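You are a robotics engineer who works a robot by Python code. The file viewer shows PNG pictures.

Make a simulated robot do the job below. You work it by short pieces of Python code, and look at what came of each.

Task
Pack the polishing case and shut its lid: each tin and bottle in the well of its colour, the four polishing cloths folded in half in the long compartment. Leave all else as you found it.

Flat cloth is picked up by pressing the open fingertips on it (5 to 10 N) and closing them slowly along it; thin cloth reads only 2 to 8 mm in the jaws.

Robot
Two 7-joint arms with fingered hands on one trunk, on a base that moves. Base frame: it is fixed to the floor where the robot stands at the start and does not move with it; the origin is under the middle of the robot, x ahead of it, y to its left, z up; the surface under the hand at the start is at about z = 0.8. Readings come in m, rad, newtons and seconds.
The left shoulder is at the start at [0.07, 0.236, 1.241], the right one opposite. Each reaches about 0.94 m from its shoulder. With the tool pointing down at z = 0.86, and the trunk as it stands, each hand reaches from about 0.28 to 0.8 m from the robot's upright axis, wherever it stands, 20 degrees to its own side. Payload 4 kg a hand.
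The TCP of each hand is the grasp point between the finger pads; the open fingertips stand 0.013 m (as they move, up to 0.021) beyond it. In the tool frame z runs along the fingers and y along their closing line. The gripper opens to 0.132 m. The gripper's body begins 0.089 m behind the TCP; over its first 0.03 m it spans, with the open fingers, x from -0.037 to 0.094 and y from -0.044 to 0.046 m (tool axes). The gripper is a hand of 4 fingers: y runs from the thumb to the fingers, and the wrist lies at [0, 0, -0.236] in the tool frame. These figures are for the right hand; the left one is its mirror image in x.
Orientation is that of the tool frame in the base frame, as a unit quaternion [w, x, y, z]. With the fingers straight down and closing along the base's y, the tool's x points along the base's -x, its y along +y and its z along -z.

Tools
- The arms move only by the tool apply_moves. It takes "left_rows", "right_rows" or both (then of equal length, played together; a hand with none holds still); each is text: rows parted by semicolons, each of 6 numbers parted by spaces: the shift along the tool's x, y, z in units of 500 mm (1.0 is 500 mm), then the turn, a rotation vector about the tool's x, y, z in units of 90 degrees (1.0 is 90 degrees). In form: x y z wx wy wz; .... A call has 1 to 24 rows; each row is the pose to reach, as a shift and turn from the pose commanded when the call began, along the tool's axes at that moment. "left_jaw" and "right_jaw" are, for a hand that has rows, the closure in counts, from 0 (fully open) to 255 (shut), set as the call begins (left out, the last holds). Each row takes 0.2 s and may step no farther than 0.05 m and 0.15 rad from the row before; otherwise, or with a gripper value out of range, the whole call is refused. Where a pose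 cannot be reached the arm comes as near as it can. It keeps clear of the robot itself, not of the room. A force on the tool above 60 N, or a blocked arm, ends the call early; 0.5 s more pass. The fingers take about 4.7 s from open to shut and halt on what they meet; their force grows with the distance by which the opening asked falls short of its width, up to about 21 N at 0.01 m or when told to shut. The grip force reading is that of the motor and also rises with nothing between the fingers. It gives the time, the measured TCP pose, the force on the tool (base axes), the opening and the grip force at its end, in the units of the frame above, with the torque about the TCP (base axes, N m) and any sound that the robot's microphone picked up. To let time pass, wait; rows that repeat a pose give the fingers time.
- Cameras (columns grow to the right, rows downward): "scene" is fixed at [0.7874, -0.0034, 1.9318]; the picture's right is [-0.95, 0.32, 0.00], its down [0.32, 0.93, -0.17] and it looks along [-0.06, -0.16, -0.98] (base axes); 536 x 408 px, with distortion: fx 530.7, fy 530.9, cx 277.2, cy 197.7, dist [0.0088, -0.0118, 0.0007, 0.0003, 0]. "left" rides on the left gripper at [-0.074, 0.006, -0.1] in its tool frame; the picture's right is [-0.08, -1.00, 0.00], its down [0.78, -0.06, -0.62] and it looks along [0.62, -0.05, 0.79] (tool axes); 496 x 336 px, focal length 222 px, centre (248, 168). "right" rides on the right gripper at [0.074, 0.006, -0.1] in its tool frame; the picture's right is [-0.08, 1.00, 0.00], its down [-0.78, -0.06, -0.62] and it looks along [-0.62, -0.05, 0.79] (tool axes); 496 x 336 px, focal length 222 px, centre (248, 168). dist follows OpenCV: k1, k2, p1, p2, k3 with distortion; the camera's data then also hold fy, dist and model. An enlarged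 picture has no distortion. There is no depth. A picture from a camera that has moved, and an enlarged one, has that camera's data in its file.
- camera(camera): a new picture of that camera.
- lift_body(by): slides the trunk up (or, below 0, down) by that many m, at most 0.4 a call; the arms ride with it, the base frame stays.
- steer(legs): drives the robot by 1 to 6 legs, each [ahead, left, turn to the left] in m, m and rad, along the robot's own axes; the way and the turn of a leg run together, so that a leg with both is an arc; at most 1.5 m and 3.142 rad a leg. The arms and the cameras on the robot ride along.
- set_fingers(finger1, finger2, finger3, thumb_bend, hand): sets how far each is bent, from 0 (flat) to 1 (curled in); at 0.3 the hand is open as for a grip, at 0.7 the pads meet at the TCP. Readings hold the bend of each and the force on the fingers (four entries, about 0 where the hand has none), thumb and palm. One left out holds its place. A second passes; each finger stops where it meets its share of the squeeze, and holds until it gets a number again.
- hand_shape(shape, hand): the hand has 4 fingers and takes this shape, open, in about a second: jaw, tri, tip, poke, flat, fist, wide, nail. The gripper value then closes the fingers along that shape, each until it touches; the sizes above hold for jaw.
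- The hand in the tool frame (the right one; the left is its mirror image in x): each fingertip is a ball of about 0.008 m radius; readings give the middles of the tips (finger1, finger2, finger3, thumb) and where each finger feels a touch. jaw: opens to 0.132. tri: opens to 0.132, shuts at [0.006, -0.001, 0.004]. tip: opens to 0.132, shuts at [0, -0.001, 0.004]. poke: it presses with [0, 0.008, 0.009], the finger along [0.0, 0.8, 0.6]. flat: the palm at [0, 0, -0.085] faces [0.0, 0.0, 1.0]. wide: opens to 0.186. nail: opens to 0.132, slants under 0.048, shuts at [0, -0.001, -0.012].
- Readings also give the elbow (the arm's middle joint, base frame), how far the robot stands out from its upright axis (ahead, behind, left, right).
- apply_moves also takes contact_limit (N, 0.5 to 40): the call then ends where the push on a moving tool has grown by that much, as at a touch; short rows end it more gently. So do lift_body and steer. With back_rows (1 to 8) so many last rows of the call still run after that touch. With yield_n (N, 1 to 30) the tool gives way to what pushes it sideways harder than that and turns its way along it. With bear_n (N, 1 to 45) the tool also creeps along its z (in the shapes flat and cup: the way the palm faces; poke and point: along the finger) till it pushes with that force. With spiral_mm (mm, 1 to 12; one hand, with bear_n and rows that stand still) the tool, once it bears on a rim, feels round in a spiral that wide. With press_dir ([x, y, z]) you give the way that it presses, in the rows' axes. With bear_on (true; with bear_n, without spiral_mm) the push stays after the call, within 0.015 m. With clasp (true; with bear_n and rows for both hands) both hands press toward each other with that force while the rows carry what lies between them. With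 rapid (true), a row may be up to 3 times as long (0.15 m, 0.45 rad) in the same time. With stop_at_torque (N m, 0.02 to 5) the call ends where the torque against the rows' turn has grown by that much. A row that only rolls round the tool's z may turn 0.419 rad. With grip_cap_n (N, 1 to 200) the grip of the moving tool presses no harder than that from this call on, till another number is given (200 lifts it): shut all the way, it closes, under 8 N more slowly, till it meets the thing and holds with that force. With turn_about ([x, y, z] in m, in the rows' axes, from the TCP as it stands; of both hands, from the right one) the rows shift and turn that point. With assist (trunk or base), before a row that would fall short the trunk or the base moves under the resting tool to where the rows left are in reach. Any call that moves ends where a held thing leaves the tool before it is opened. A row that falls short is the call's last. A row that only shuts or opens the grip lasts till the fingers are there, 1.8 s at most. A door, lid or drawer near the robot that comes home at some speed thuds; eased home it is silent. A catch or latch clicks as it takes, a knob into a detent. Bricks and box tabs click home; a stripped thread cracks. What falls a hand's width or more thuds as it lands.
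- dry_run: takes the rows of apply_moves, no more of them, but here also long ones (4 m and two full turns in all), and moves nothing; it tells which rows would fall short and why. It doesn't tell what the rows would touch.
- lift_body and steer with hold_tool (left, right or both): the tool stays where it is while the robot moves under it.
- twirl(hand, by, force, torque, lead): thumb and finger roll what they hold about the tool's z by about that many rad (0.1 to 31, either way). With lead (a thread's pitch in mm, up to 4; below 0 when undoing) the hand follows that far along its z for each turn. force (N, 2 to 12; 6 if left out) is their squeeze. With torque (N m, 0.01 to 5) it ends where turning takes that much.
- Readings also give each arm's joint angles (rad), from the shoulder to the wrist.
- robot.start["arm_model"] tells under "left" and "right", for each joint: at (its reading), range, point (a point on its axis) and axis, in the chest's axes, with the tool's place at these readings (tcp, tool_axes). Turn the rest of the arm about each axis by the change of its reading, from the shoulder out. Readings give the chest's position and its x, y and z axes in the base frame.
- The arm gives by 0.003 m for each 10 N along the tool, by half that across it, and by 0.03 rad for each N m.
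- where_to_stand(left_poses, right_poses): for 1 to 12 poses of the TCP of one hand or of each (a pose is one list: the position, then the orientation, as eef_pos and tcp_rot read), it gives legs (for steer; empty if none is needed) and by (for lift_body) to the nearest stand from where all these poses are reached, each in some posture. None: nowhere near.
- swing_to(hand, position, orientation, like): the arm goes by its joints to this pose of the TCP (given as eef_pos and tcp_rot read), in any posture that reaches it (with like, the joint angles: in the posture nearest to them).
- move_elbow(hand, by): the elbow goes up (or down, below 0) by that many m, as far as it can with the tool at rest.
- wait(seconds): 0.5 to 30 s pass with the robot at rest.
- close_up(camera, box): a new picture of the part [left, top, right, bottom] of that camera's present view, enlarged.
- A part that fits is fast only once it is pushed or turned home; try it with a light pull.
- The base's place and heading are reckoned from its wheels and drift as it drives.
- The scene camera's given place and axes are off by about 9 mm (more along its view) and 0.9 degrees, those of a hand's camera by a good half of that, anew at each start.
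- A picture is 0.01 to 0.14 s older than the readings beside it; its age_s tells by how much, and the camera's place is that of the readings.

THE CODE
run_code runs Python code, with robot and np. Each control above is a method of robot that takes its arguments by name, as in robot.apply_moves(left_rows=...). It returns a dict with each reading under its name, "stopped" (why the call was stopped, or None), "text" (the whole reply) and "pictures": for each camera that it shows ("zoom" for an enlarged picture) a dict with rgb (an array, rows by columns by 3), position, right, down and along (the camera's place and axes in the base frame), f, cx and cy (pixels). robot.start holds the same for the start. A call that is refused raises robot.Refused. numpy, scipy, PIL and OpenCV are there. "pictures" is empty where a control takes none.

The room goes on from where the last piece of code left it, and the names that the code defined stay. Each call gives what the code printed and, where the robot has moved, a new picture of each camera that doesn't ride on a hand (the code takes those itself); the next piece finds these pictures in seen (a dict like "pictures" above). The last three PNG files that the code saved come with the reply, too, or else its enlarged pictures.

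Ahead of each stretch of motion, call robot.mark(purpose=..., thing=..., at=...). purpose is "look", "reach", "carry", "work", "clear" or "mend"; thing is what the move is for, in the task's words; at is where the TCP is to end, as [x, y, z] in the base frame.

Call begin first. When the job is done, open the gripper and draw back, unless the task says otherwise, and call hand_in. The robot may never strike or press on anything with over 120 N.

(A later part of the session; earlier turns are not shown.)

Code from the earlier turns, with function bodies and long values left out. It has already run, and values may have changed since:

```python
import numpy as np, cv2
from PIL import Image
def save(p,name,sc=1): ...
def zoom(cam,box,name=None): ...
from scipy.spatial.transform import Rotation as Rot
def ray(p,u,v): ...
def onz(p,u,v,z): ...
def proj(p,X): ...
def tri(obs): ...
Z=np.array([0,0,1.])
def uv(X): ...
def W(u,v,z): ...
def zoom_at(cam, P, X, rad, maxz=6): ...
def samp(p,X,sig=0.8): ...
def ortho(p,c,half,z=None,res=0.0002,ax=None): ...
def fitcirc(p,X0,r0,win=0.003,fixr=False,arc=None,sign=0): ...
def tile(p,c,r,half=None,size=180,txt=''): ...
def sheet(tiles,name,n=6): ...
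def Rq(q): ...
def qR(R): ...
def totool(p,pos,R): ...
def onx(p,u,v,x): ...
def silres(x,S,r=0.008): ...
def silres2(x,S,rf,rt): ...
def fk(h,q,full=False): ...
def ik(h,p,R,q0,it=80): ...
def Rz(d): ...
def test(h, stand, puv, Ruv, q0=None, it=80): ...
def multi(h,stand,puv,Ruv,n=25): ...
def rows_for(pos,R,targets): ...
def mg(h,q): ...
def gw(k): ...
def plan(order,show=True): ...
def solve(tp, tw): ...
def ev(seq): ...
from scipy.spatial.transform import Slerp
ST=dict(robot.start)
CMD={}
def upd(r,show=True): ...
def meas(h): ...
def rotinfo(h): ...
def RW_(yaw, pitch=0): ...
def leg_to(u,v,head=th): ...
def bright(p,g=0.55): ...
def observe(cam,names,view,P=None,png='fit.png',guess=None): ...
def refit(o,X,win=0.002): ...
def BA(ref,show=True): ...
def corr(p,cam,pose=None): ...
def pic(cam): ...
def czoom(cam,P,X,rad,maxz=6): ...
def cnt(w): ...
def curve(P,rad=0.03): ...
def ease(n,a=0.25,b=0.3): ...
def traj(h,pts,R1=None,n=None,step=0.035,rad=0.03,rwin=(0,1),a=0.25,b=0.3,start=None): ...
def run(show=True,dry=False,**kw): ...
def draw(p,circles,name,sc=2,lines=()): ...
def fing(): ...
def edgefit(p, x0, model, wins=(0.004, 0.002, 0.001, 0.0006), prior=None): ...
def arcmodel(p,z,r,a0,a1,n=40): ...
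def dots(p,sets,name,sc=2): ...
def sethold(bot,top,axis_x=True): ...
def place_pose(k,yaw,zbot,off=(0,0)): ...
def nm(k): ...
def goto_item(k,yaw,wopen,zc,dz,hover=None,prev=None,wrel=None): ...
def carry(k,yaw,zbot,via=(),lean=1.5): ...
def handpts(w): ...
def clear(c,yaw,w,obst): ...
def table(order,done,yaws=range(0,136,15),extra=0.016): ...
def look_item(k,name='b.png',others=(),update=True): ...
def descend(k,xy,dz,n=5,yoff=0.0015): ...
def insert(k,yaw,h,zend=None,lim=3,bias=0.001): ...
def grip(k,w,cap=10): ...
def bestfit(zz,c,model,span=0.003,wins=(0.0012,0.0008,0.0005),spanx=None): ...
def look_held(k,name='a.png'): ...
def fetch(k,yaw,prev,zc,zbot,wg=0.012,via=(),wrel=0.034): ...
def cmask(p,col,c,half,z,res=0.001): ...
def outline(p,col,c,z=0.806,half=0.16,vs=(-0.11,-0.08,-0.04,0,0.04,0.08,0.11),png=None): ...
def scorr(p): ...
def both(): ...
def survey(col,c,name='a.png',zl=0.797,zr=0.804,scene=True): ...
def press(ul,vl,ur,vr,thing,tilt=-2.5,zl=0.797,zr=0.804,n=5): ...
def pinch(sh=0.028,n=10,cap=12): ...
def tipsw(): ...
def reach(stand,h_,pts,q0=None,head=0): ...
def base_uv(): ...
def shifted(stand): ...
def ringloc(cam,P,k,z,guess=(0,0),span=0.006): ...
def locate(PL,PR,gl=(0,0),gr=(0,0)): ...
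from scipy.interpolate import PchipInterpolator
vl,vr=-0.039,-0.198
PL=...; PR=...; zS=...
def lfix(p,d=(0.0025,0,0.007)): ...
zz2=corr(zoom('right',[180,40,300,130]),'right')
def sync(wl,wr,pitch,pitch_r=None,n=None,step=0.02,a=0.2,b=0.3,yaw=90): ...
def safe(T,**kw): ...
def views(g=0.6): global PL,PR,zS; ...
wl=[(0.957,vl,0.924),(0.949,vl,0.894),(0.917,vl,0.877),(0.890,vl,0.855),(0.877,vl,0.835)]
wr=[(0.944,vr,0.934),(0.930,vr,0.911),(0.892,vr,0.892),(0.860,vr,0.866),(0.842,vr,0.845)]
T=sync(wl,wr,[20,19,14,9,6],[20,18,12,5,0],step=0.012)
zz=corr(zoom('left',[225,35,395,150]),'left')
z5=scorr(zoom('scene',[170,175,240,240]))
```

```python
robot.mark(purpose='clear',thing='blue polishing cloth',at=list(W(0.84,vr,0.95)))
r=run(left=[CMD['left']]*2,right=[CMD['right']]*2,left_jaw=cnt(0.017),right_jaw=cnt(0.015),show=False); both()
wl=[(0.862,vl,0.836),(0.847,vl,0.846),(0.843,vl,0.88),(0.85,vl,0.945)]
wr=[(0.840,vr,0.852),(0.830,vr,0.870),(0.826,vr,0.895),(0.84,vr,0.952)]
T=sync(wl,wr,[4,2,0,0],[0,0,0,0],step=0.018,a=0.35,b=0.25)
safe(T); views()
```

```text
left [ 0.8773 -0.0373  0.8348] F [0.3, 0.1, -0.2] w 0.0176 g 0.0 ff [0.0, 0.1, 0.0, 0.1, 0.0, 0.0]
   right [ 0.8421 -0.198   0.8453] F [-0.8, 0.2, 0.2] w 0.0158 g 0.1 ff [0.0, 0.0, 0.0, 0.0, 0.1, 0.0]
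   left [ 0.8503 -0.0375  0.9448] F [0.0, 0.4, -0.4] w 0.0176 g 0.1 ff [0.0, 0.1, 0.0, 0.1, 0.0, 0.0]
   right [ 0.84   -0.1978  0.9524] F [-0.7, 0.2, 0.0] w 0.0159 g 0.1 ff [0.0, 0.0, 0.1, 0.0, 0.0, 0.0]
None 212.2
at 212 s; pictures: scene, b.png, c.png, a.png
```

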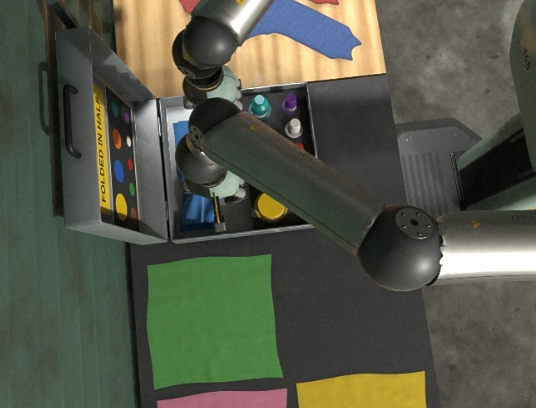

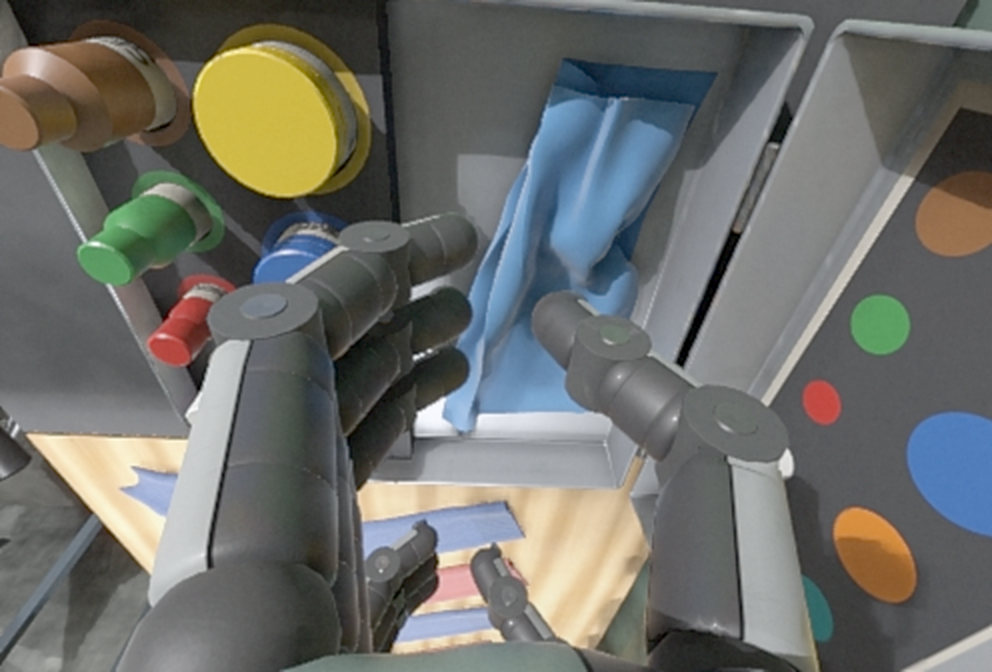

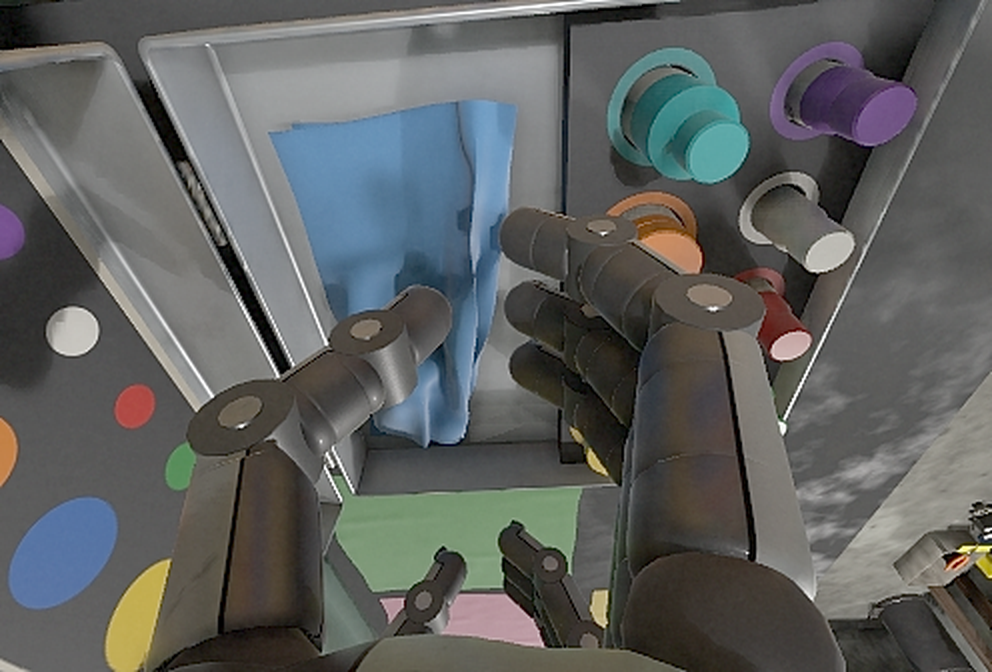

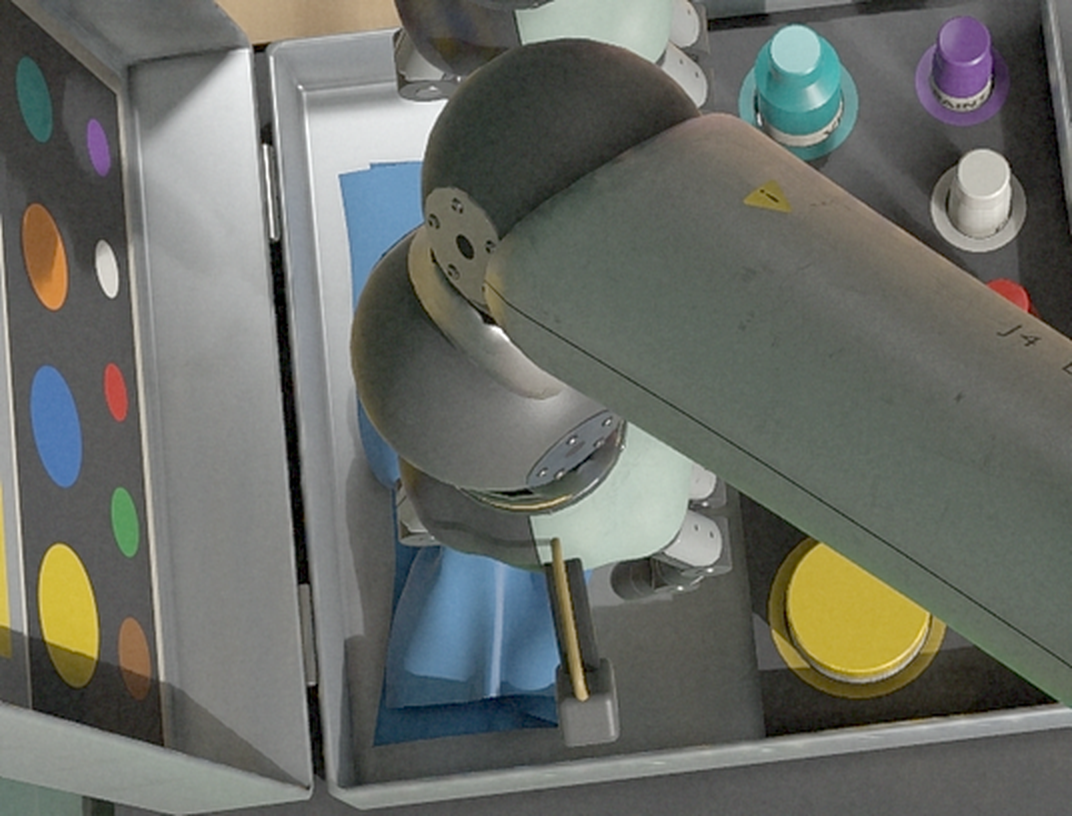

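```python
zz=corr(zoom('left',[225,15,385,150]),'left'); save(bright(zz,0.55),'a.png',2.5)
zz2=corr(zoom('right',[165,150,275,235]),'right'); save(bright(zz2,0.55),'c.png',2)
im1=ortho(lfix(PL),W(0.885,-0.117,0.815),(0.10,0.17),res=0.0005); im2=ortho(PR,W(0.885,-0.117,0.815),(0.10,0.17),res=0.0005)
Image.fromarray(bright(dict(rgb=np.vstack([im1,im2])),0.6)['rgb']).save('b.png')
```

```text
at 212 s; pictures: a.png, c.png, b.png
```

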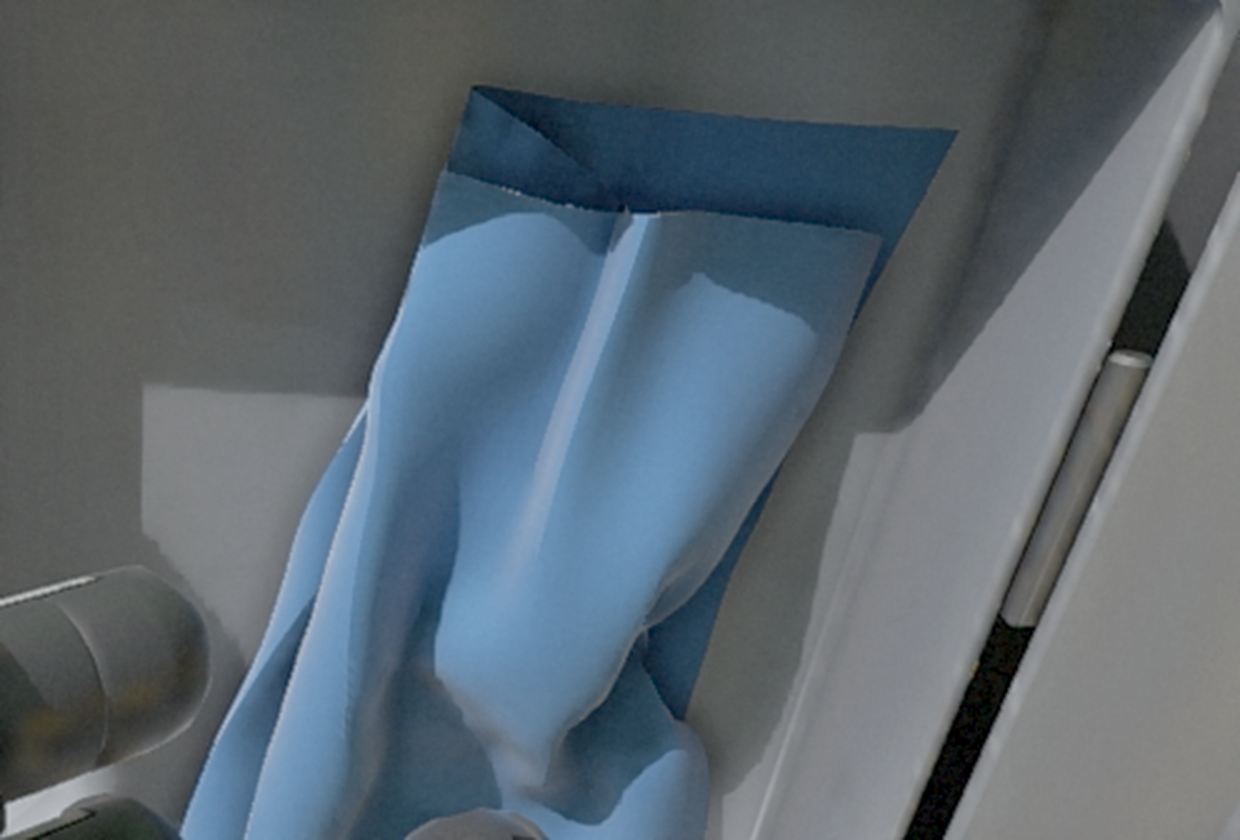

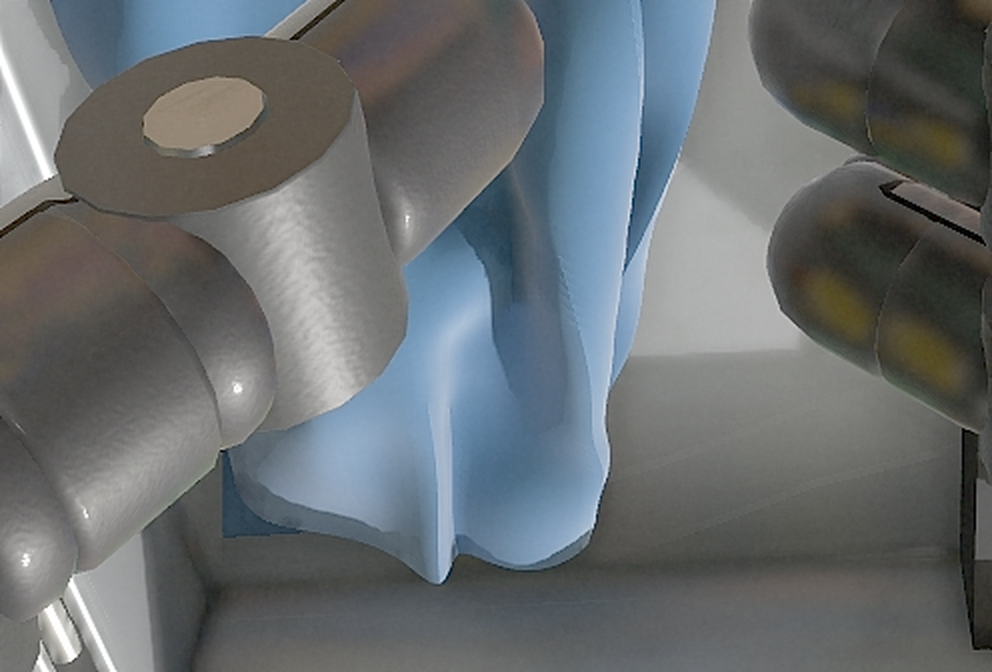

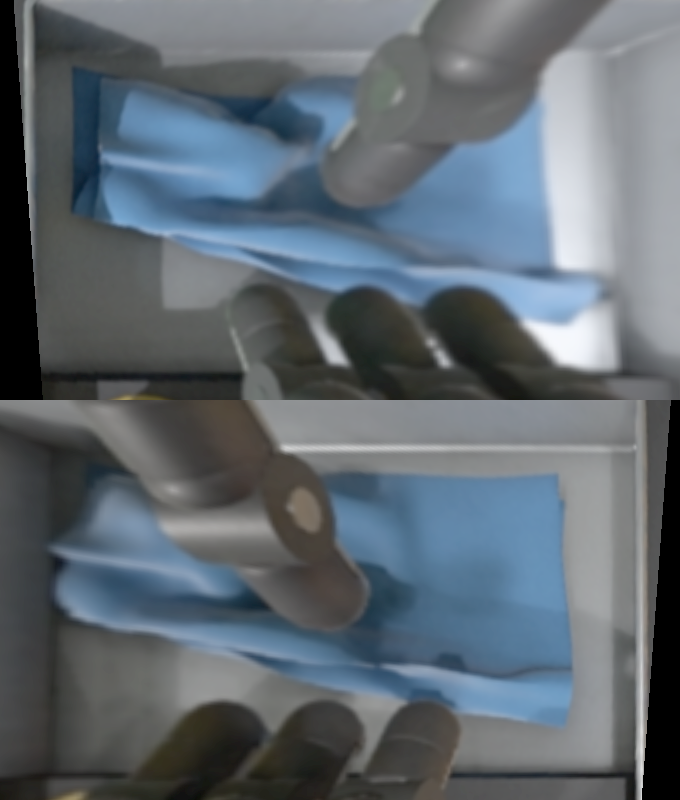

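```python
PLf=lfix(PL)
zA_=corr(zoom('left',[205,150,315,235]),'left'); save(bright(zA_,0.55),'a.png',2)
zB_=corr(zoom('right',[190,35,300,150]),'right'); save(bright(zB_,0.55),'b.png',2)
for n,a_,b_ in[('ridge right end',(466,432),(462,104)),('lip left end',(553,88),(462,440)),('wrinkle left end',(613,98),(427,446))]:
    X,e=tri([(PLf,a_[0]/2,a_[1]/2),(PR,b_[0]/2,b_[1]/2)]); print(n,uv(X),e)
for z in(0.825,0.835,0.845):
    print(z,'L',[uv(onz(PLf,a/2,b/2,z))[:2] for a,b in[(531,155),(517,215),(500,270),(480,340)]],'R',[uv(onz(PR,a/2,b/2,z))[:2] for a,b in[(472,150),(474,220),(475,280),(470,350)]])
```

```text
ridge right end [ 0.8448 -0.2333  0.8277] [0.002, 0.002]
lip left end [0.8751 0.0065 0.8275] [0.0006, 0.0006]
wrinkle left end [0.9022 0.0053 0.8328] [0.0009, 0.0009]
0.825 L [array([ 0.8684, -0.0239]), array([ 0.8646, -0.0555]), array([ 0.8581, -0.0899]), array([ 0.849 , -0.1432])] R [array([ 0.8446, -0.212 ]), array([ 0.8474, -0.1754]), array([ 0.8507, -0.1375]), array([ 0.8596, -0.0834])]
0.835 L [array([ 0.8673, -0.0211]), array([ 0.8637, -0.0514]), array([ 0.8575, -0.0843]), array([ 0.8488, -0.1353])] R [array([ 0.8438, -0.2147]), array([ 0.8465, -0.1796]), array([ 0.8497, -0.1433]), array([ 0.8583, -0.0916])]
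0.845 L [array([ 0.8663, -0.0184]), array([ 0.8629, -0.0473]), array([ 0.8569, -0.0787]), array([ 0.8487, -0.1274])] R [array([ 0.8431, -0.2173]), array([ 0.8457, -0.1838]), array([ 0.8487, -0.1492]), array([ 0.8569, -0.0997])]
at 212 s; pictures: a.png, b.png
```

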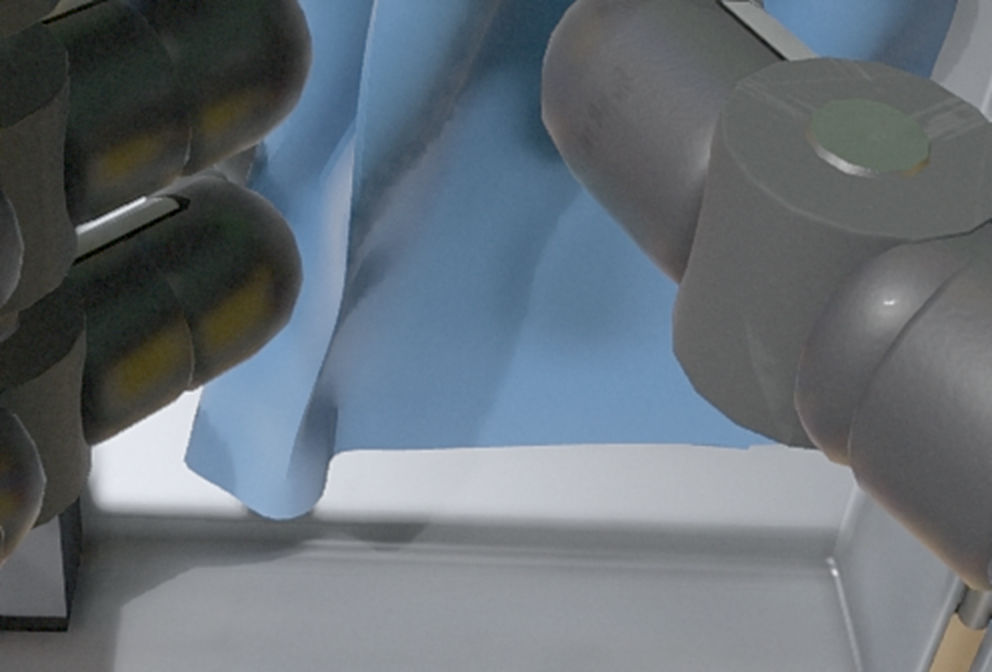

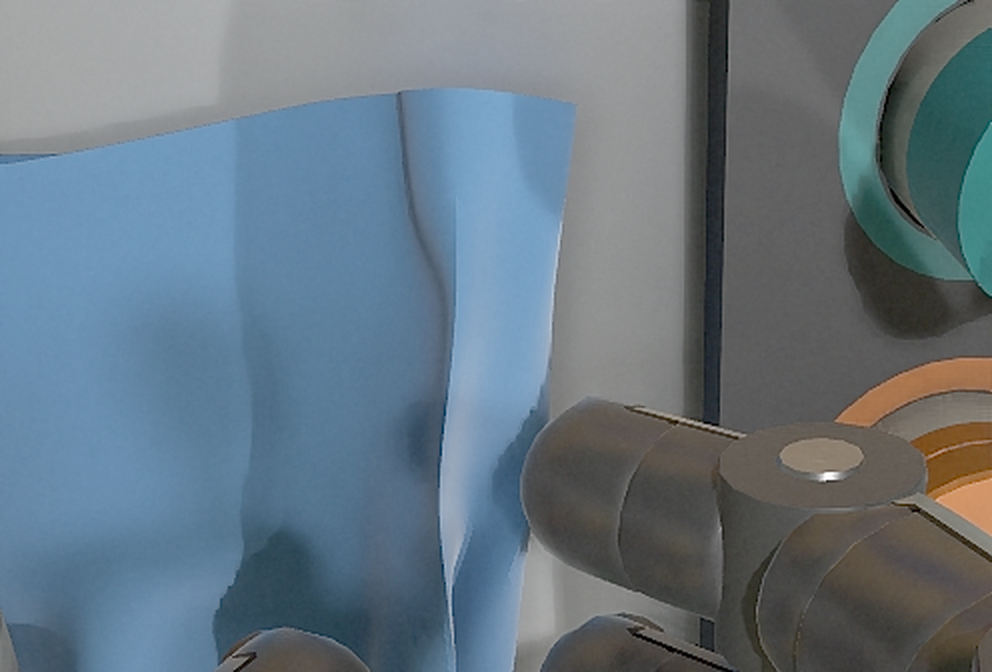

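```python
robot.mark(purpose='mend',thing='blue polishing cloth',at=list(W(0.867,-0.028,0.8215)))
T=dict(left=traj('left',[(0.867,-0.028,0.87),(0.867,-0.028,0.8215)],RW_(90,0),n=8,b=0.5))
safe(T,left_jaw=cnt(0.022))
save(bright(zoom('left',[180,50,340,200]),0.55),'a.png',2)
r=run(left=[CMD['left']],left_jaw=253,grip_cap_n=200,show=False); both(); print(r['stopped'],r['left_fingertips'])
save(bright(zoom('left',[180,50,340,200]),0.55),'b.png',2)
PR=pic('right'); save(bright(czoom('right',PR,meas('left')[0]+0.007*Z,0.06),0.55),'c.png',2)
```

```text
left [ 0.8678 -0.0272  0.8211] F [-0.1, 0.2, -0.4] w 0.022 g 0.1 ff [0.1, 0.0, 0.1, 0.0, 0.1, 0.0]
   right [ 0.84   -0.1979  0.9523] F [-0.7, 0.0, -0.1] w 0.0159 g 0.0 ff [0.0, 0.0, 0.1, 0.1, 0.1, 0.0]
None 214.0
   left [ 0.8679 -0.027   0.8214] F [-0.1, 0.0, -0.4] w 0.0 g 21.1 ff [0.0, 0.0, 0.0, 0.0, 0.1, 0.1]
   right [ 0.84   -0.1978  0.9522] F [-0.7, 0.1, 0.0] w 0.0159 g 0.0 ff [0.0, 0.0, 0.1, 0.0, 0.1, 0.0]
None [[-0.0229, -0.0094, -0.0002], [0.0005, 0.0119, 0.008], [0.0225, -0.0103, 0.0], [0.0002, -0.0033, 0.0029]]
at 217 s; pictures: scene, a.png, b.png, c.png
```

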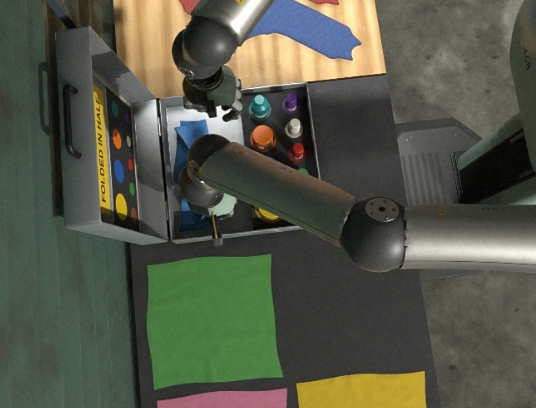

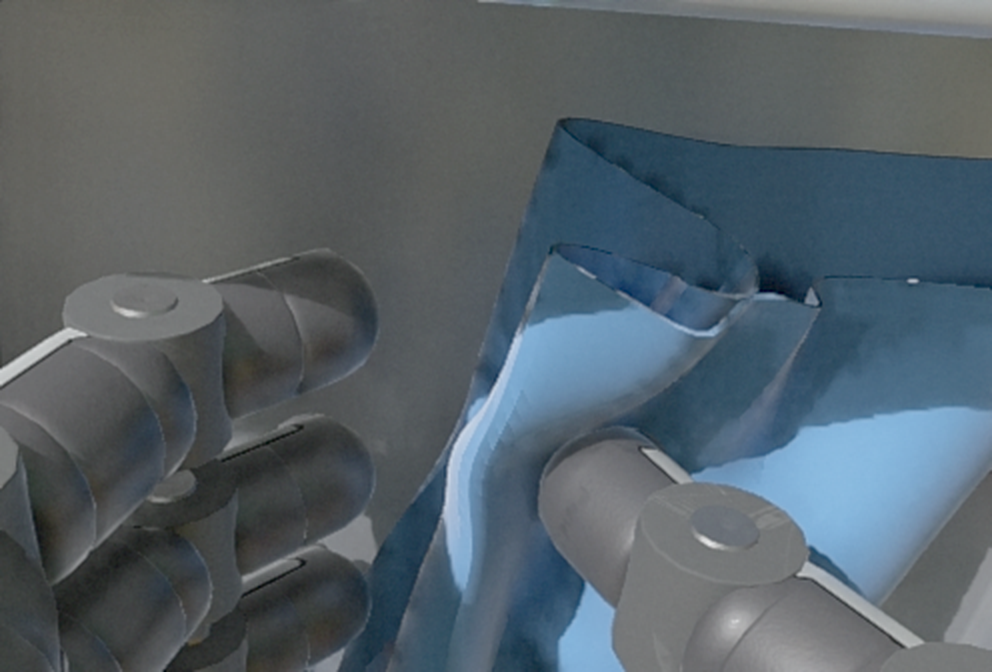

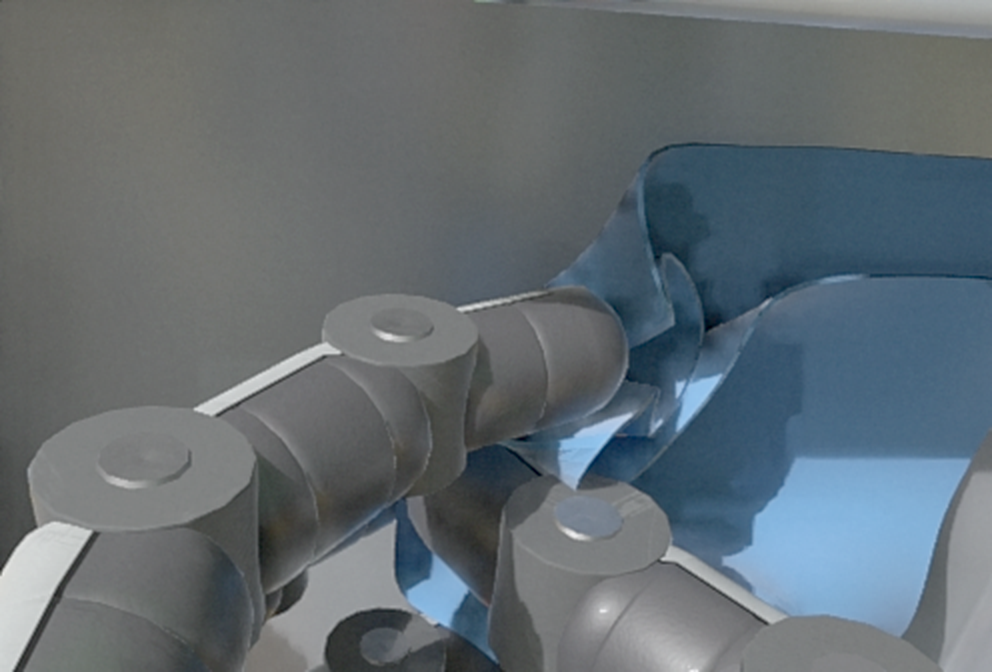

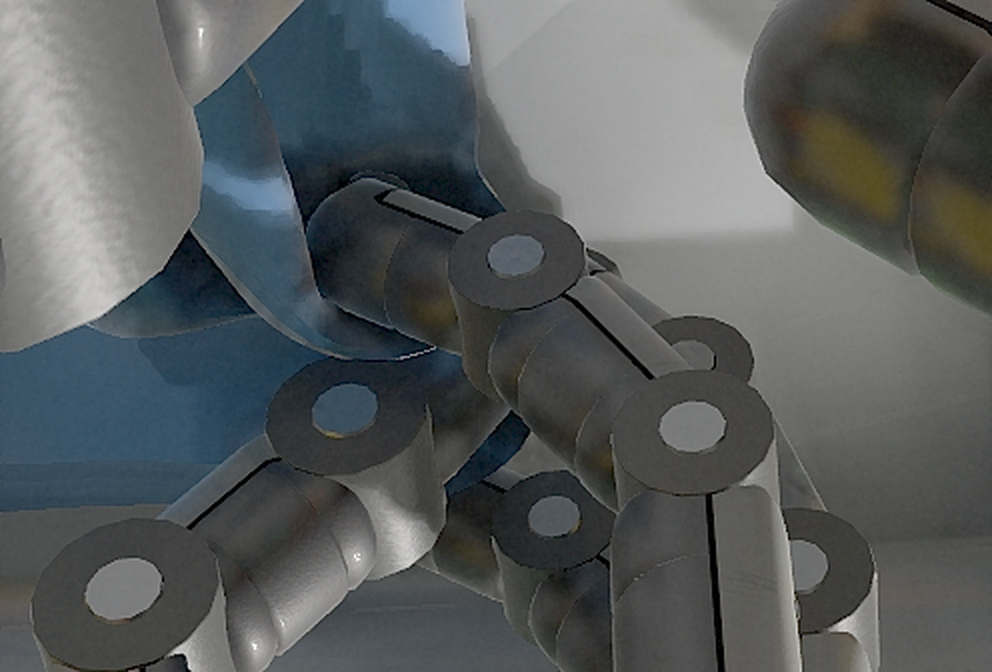

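```python
r=upd(robot.set_fingers(finger1=0.64,finger3=0.64,hand='left'),False); print(r['left_bend'],r['left_fingertips'])
save(bright(zoom('left',[180,50,340,200]),0.55),'a.png',2)
robot.mark(purpose='mend',thing='blue polishing cloth',at=list(W(0.838,-0.026,0.832)))
safe(dict(left=traj('left',[(0.858,-0.027,0.830),(0.838,-0.026,0.832)],n=5,rad=0.01)))
PL=pic('left'); save(bright(zoom('left',[200,30,420,200]),0.55),'b.png',2)
PR=pic('right'); save(bright(PR,0.55),'c.png',2)
```

```text
[0.67, 0.67, 0.67, 0.7] [[-0.022, 0.0138, 0.0054], [0.0005, 0.0119, 0.008], [0.0221, 0.0138, 0.0052], [0.0002, -0.0033, 0.0029]]
   left [ 0.8381 -0.0242  0.8319] F [0.4, -0.1, -0.2] w 0.0159 g 0.1 ff [0.0, 0.1, 0.0, 0.0, 0.0, 0.1]
   right [ 0.84   -0.1977  0.9523] F [-0.7, 0.1, 0.0] w 0.0159 g 0.0 ff [0.1, 0.1, 0.0, 0.0, 0.1, 0.0]
None 219.7
at 220 s; pictures: scene, a.png, b.png, c.png
```

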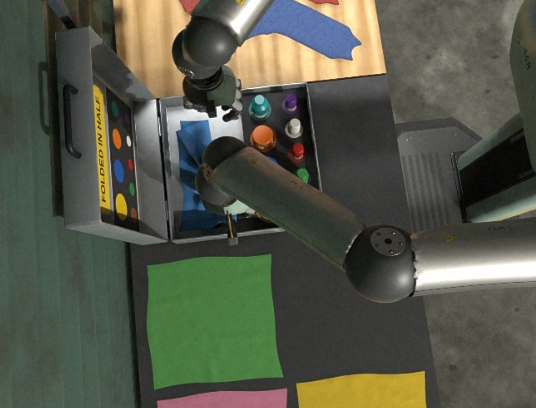

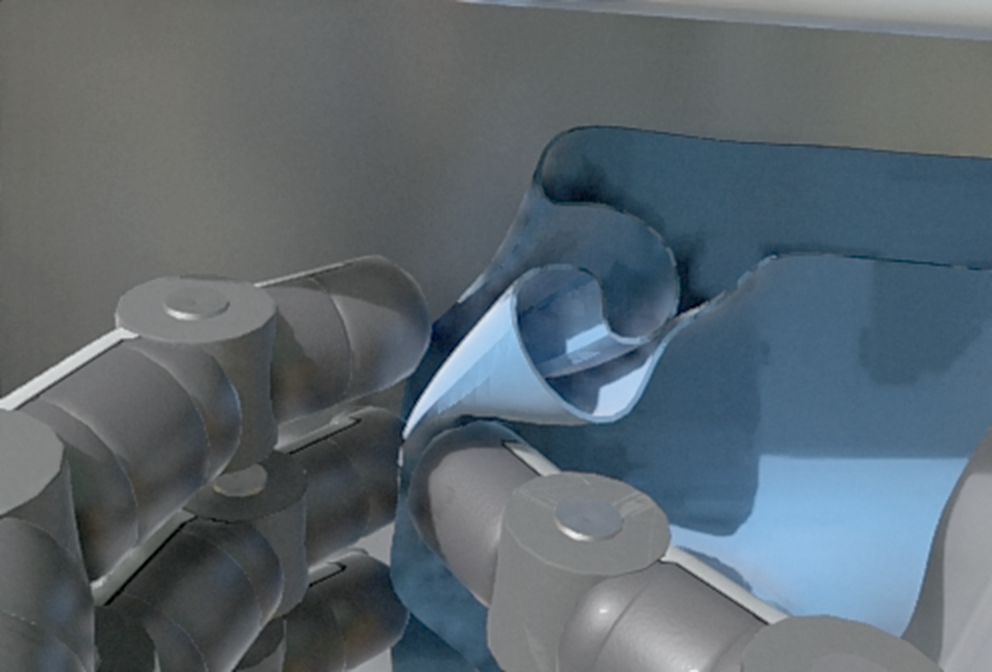

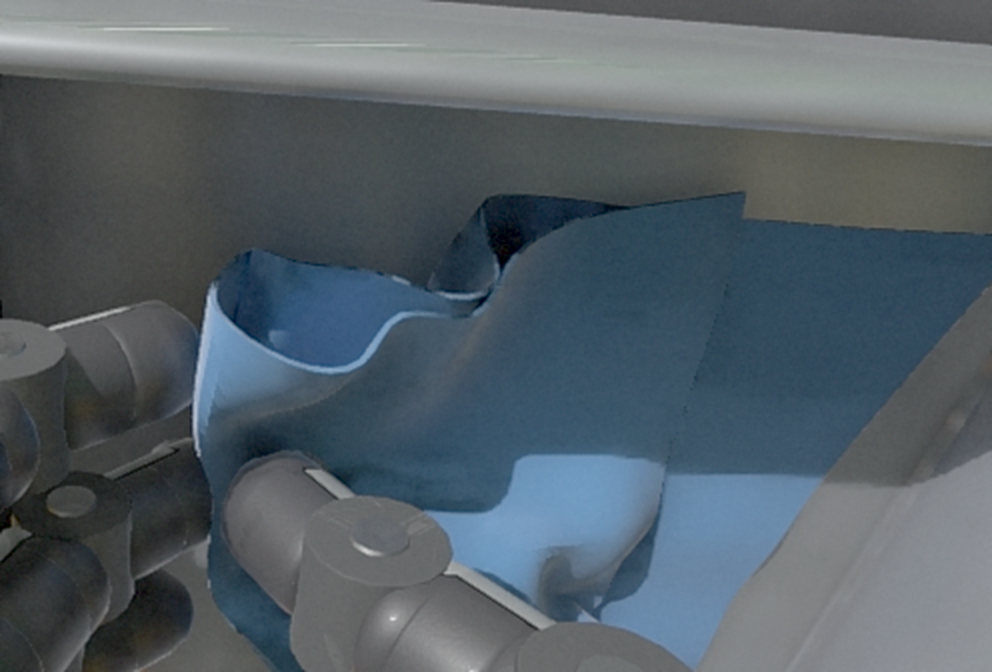

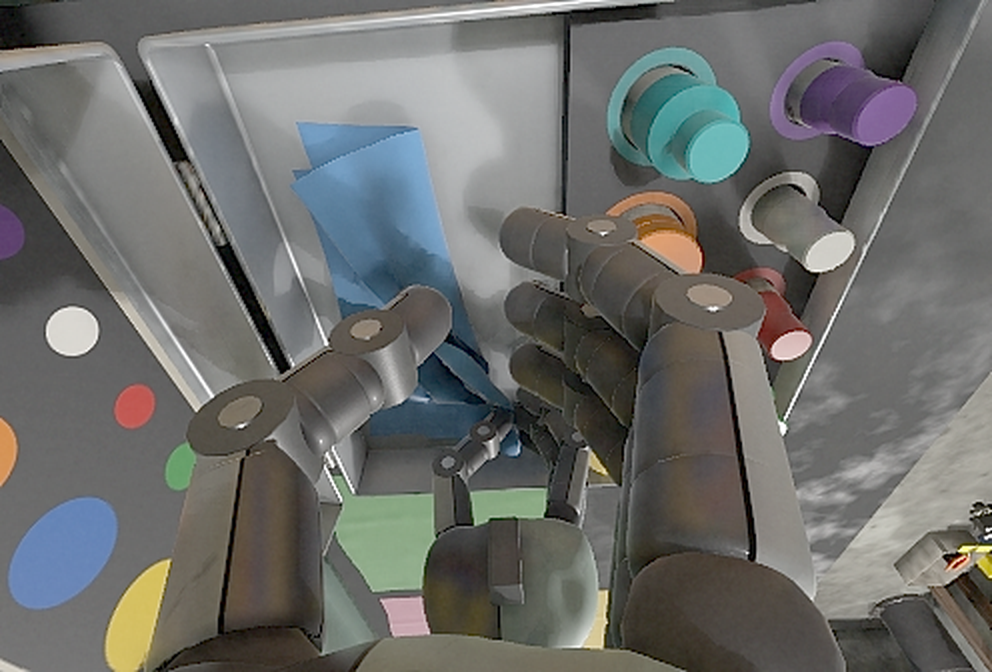

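```python
views()
print(ST.keys())
```

```text
dict_keys(['stopped', 'text', 'clock', 'left_eef_pos', 'left_tcp_rot', 'left_ft_force', 'left_torque', 'left_width', 'left_grasp_force', 'left_shape', 'left_bend', 'left_finger forces', 'left_fingertips', 'left_joint angles', 'left_elbow', 'right_eef_pos', 'right_tcp_rot', 'right_ft_force', 'right_torque', 'right_width', 'right_grasp_force', 'right_shape', 'right_bend', 'right_finger forces', 'right_fingertips', 'right_joint angles', 'right_elbow', 'trunk travel left (down, up)', 'robot x, y, heading', 'stands out', 'chest position', 'chest axes', 'pictures', 'arm_model', "left joints allow a turn about the tool's z of", "right joints allow a turn about the tool's z of", 'left_mean force', 'right_mean force', 'right_touch', 'stopped in row 5 (right hand)', 'stopped in row 1 (left hand)', 'left_touch', 'stopped in row 1 (right hand)', 'right hand out of reach, approached as far as the arm can'])
at 220 s; pictures: b.png, c.png, a.png
```

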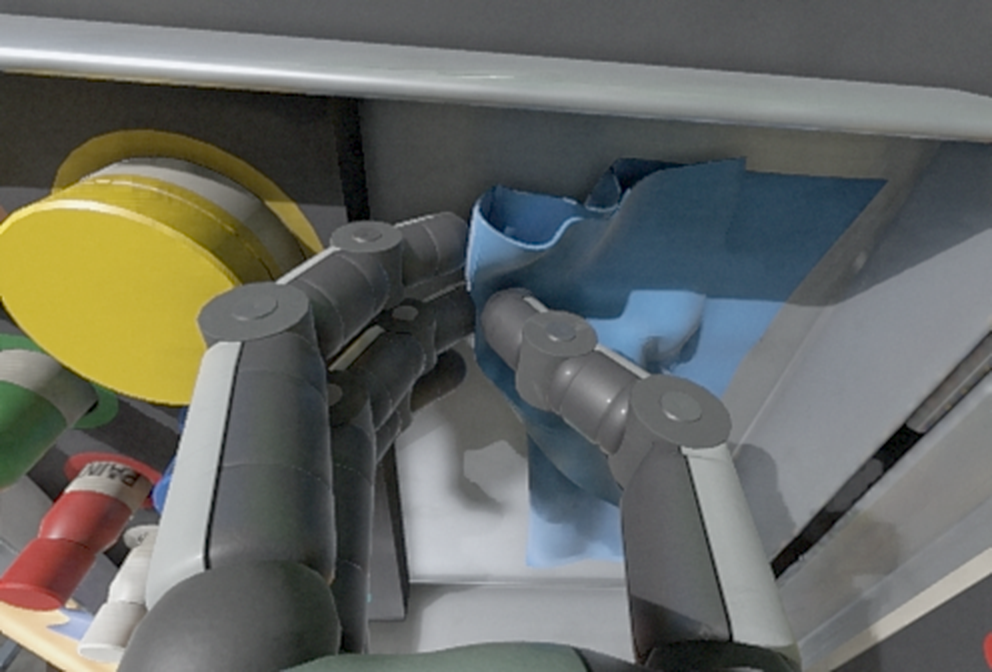

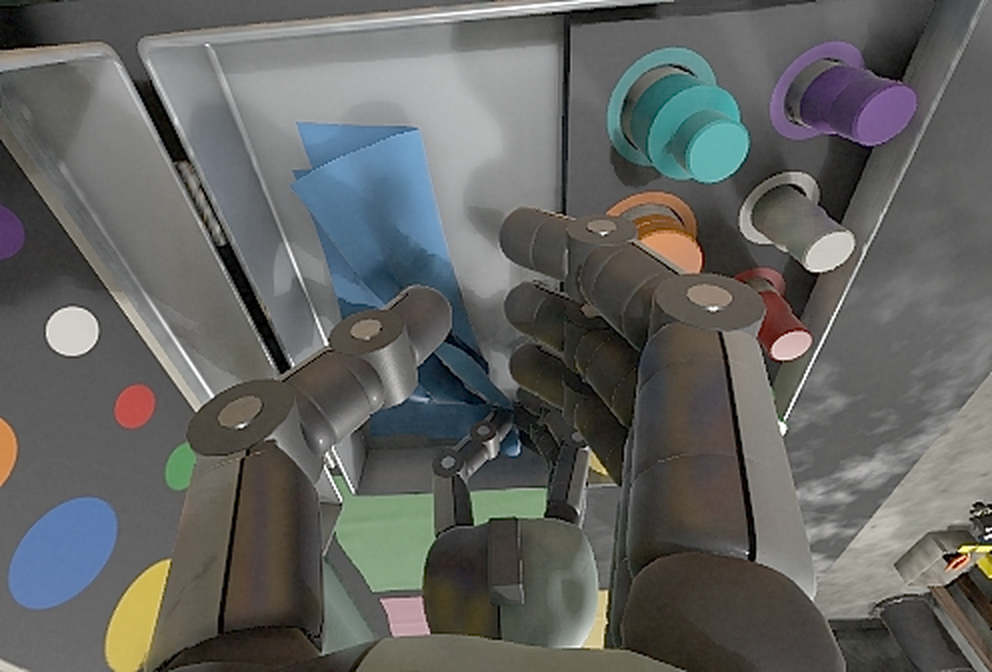

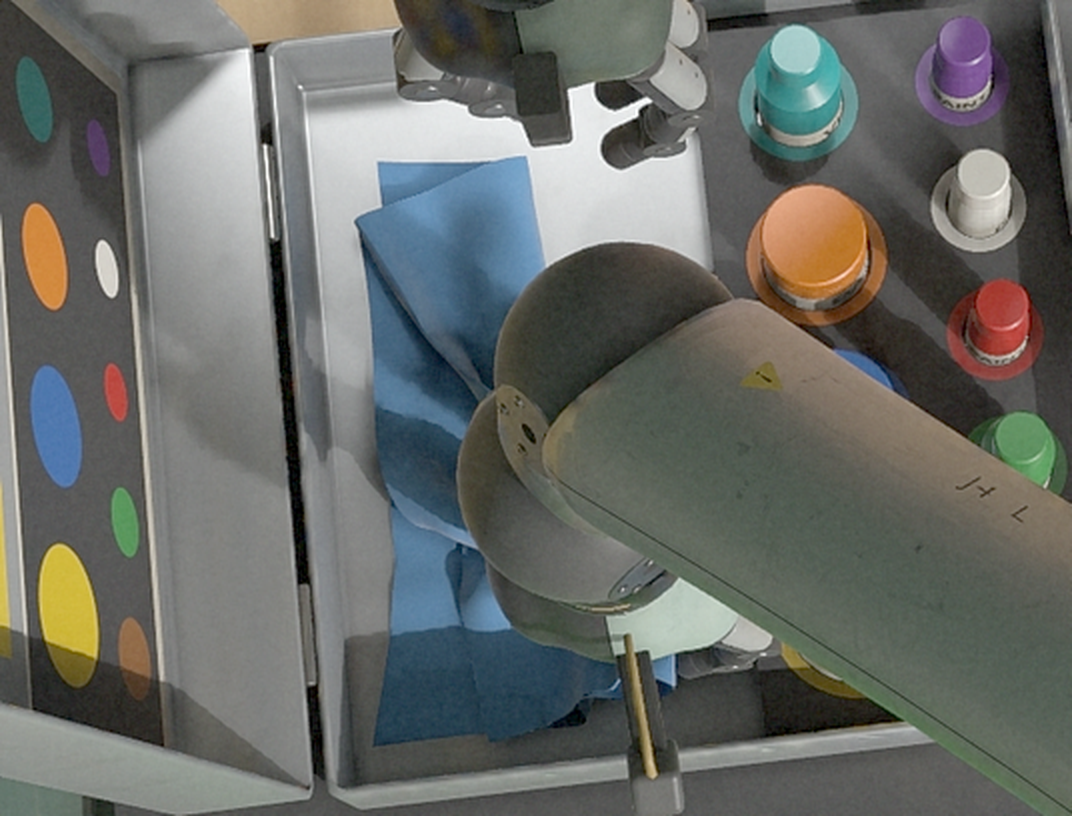

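```python
zR=corr(zoom('right',[130,45,290,235]),'right'); save(bright(zR,0.7),'a.png',2)
zL=corr(zoom('left',[220,60,460,300]),'left'); save(bright(zL,0.55),'b.png',2)
zS2=scorr(zoom('scene',[180,112,222,170])); save(bright(zS2,0.7),'c.png',2)
print(zR['rgb'].shape,zL['rgb'].shape,zS2['rgb'].shape)
print(ST['left_bend'],ST['left_fingertips'],ST['left_width'],ST['left_grasp_force'])
print(ST['text'])
```

```text
(336, 496, 3) (336, 496, 3) (408, 536, 3)
[0.64, 0.67, 0.64, 0.7] [[-0.0229, 0.0179, 0.0051], [0.0005, 0.0119, 0.008], [0.0223, 0.0184, 0.0045], [0.0002, -0.0033, 0.0029]] 0.0159 0.1
clock: 219.7
left_eef_pos: [0.8148, -0.1979, 0.8319]
left_tcp_rot: [0.002, -0.629, 0.778, -0.002]
left_ft_force: [0.4, -0.1, -0.2]
left_torque: [0.02, 0.04, -0.01]
left_width: 0.0159
left_grasp_force: 0.1
left_shape: fingers
left_bend: [0.64, 0.67, 0.64, 0.7]
left_finger forces: [0.0, 0.1, 0.0, 0.0, 0.0, 0.1]
left_fingertips: [[-0.0229, 0.0179, 0.0051], [0.0005, 0.0119, 0.008], [0.0223, 0.0184, 0.0045], [0.0002, -0.0033, 0.0029]]
left_joint angles: [1.648, 0.072, -2.108, 1.044, -1.133, 0.318, -0.548]
left_elbow: [0.636, 0.0118, 1.247]
right_eef_pos: [0.7805, -0.368, 0.9523]
right_tcp_rot: [-0.001, -0.631, 0.776, 0.002]
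right_ft_force: [-0.7, 0.1, 0.0]
right_torque: [-0.02, -0.12, 0.01]
right_width: 0.0159
right_grasp_force: 0.0
right_shape: jaw
right_bend: [0.66, 0.66, 0.66, 0.65]
right_finger forces: [0.1, 0.1, 0.0, 0.0, 0.1, 0.0]
right_fingertips: [[0.0225, 0.0148, 0.0047], [0.0, 0.0157, 0.0047], [-0.0225, 0.0154, 0.0047], [-0.0001, -0.0175, 0.0028]]
right_joint angles: [1.862, 0.206, -2.049, 1.187, -1.286, 0.419, -0.6]
right_elbow: [0.517, -0.487, 1.3219]
left joints allow a turn about the tool's z of: [2.793, -3.84]
trunk travel left (down, up): [-0.716, 0.224]
robot x, y, heading: [0.1781, -0.1286, -0.205]
stands out: [0.7, 0.29, 0.32, 0.36]
chest position: [0.1843, -0.1314, 1.2361]
chest axes: [[0.9784, -0.2065, -0.0047], [0.2065, 0.9784, 0.0001], [0.0045, -0.0011, 1.0]]
at 220 s; pictures: a.png, b.png, c.png
```

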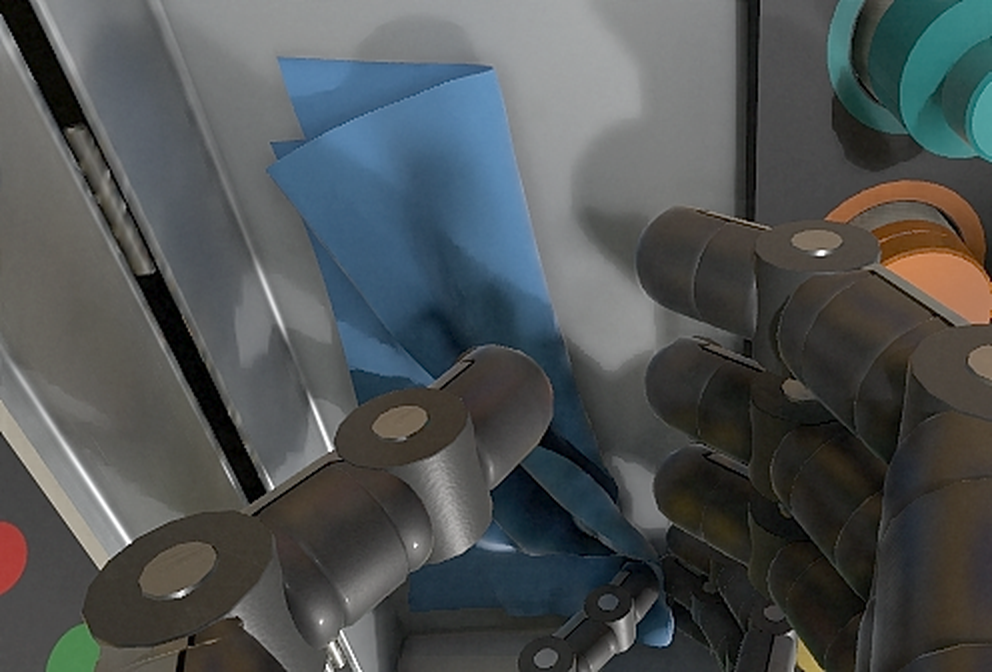

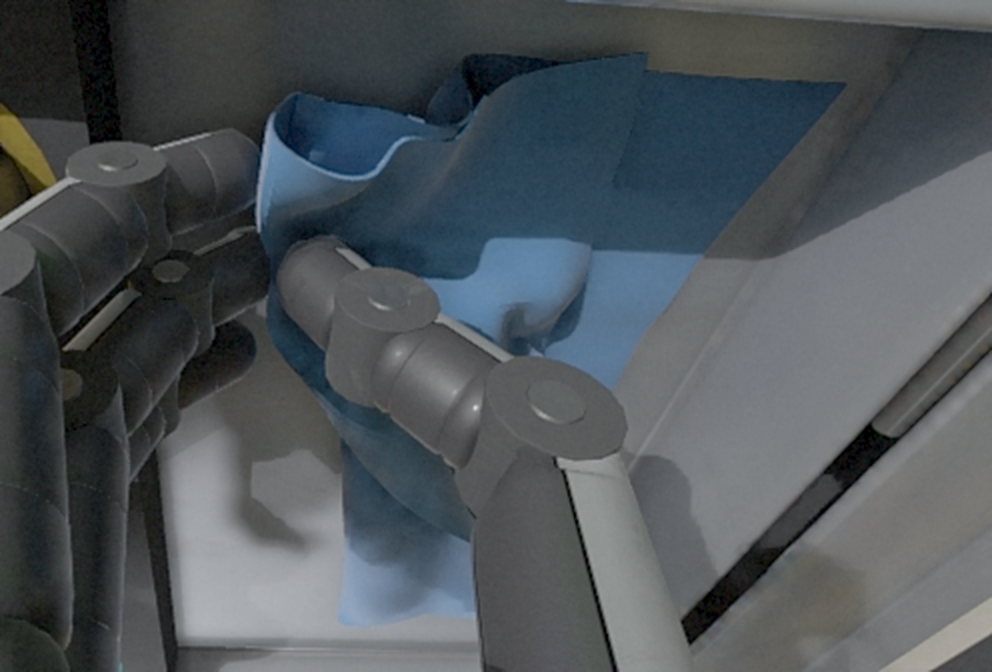

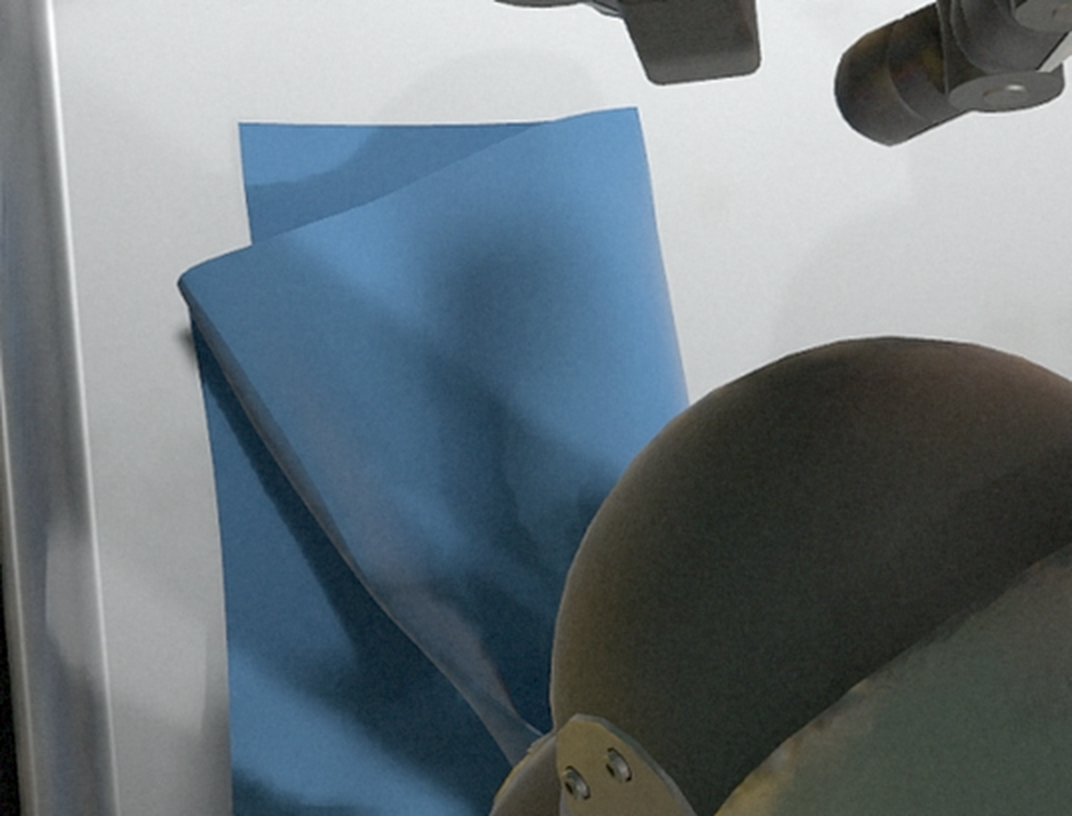

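```python
print(uv(CMD['left'][0]),uv(meas('left')[0]),uv(CMD['right'][0]),uv(meas('right')[0]))
robot.mark(purpose='mend',thing='blue polishing cloth',at=list(W(0.865,-0.03,0.925)))
T=dict(left=traj('left',[(0.865,-0.03,0.925)],n=7))
safe(T)
views(0.65)
```

```text
[ 0.838 -0.026  0.832] [ 0.8381 -0.0242  0.8319] [ 0.84  -0.198  0.952] [ 0.84   -0.1977  0.9523]
   left [ 0.8643 -0.0286  0.9242] F [0.1, 0.0, -0.4] w 0.0159 g 0.0 ff [0.1, 0.1, 0.0, 0.0, 0.1, 0.0]
   right [ 0.84   -0.1978  0.9522] F [-0.7, 0.1, 0.1] w 0.0159 g 0.0 ff [0.1, 0.0, 0.1, 0.0, 0.0, 0.0]
None 222.0
at 222 s; pictures: scene, b.png, c.png, a.png
```

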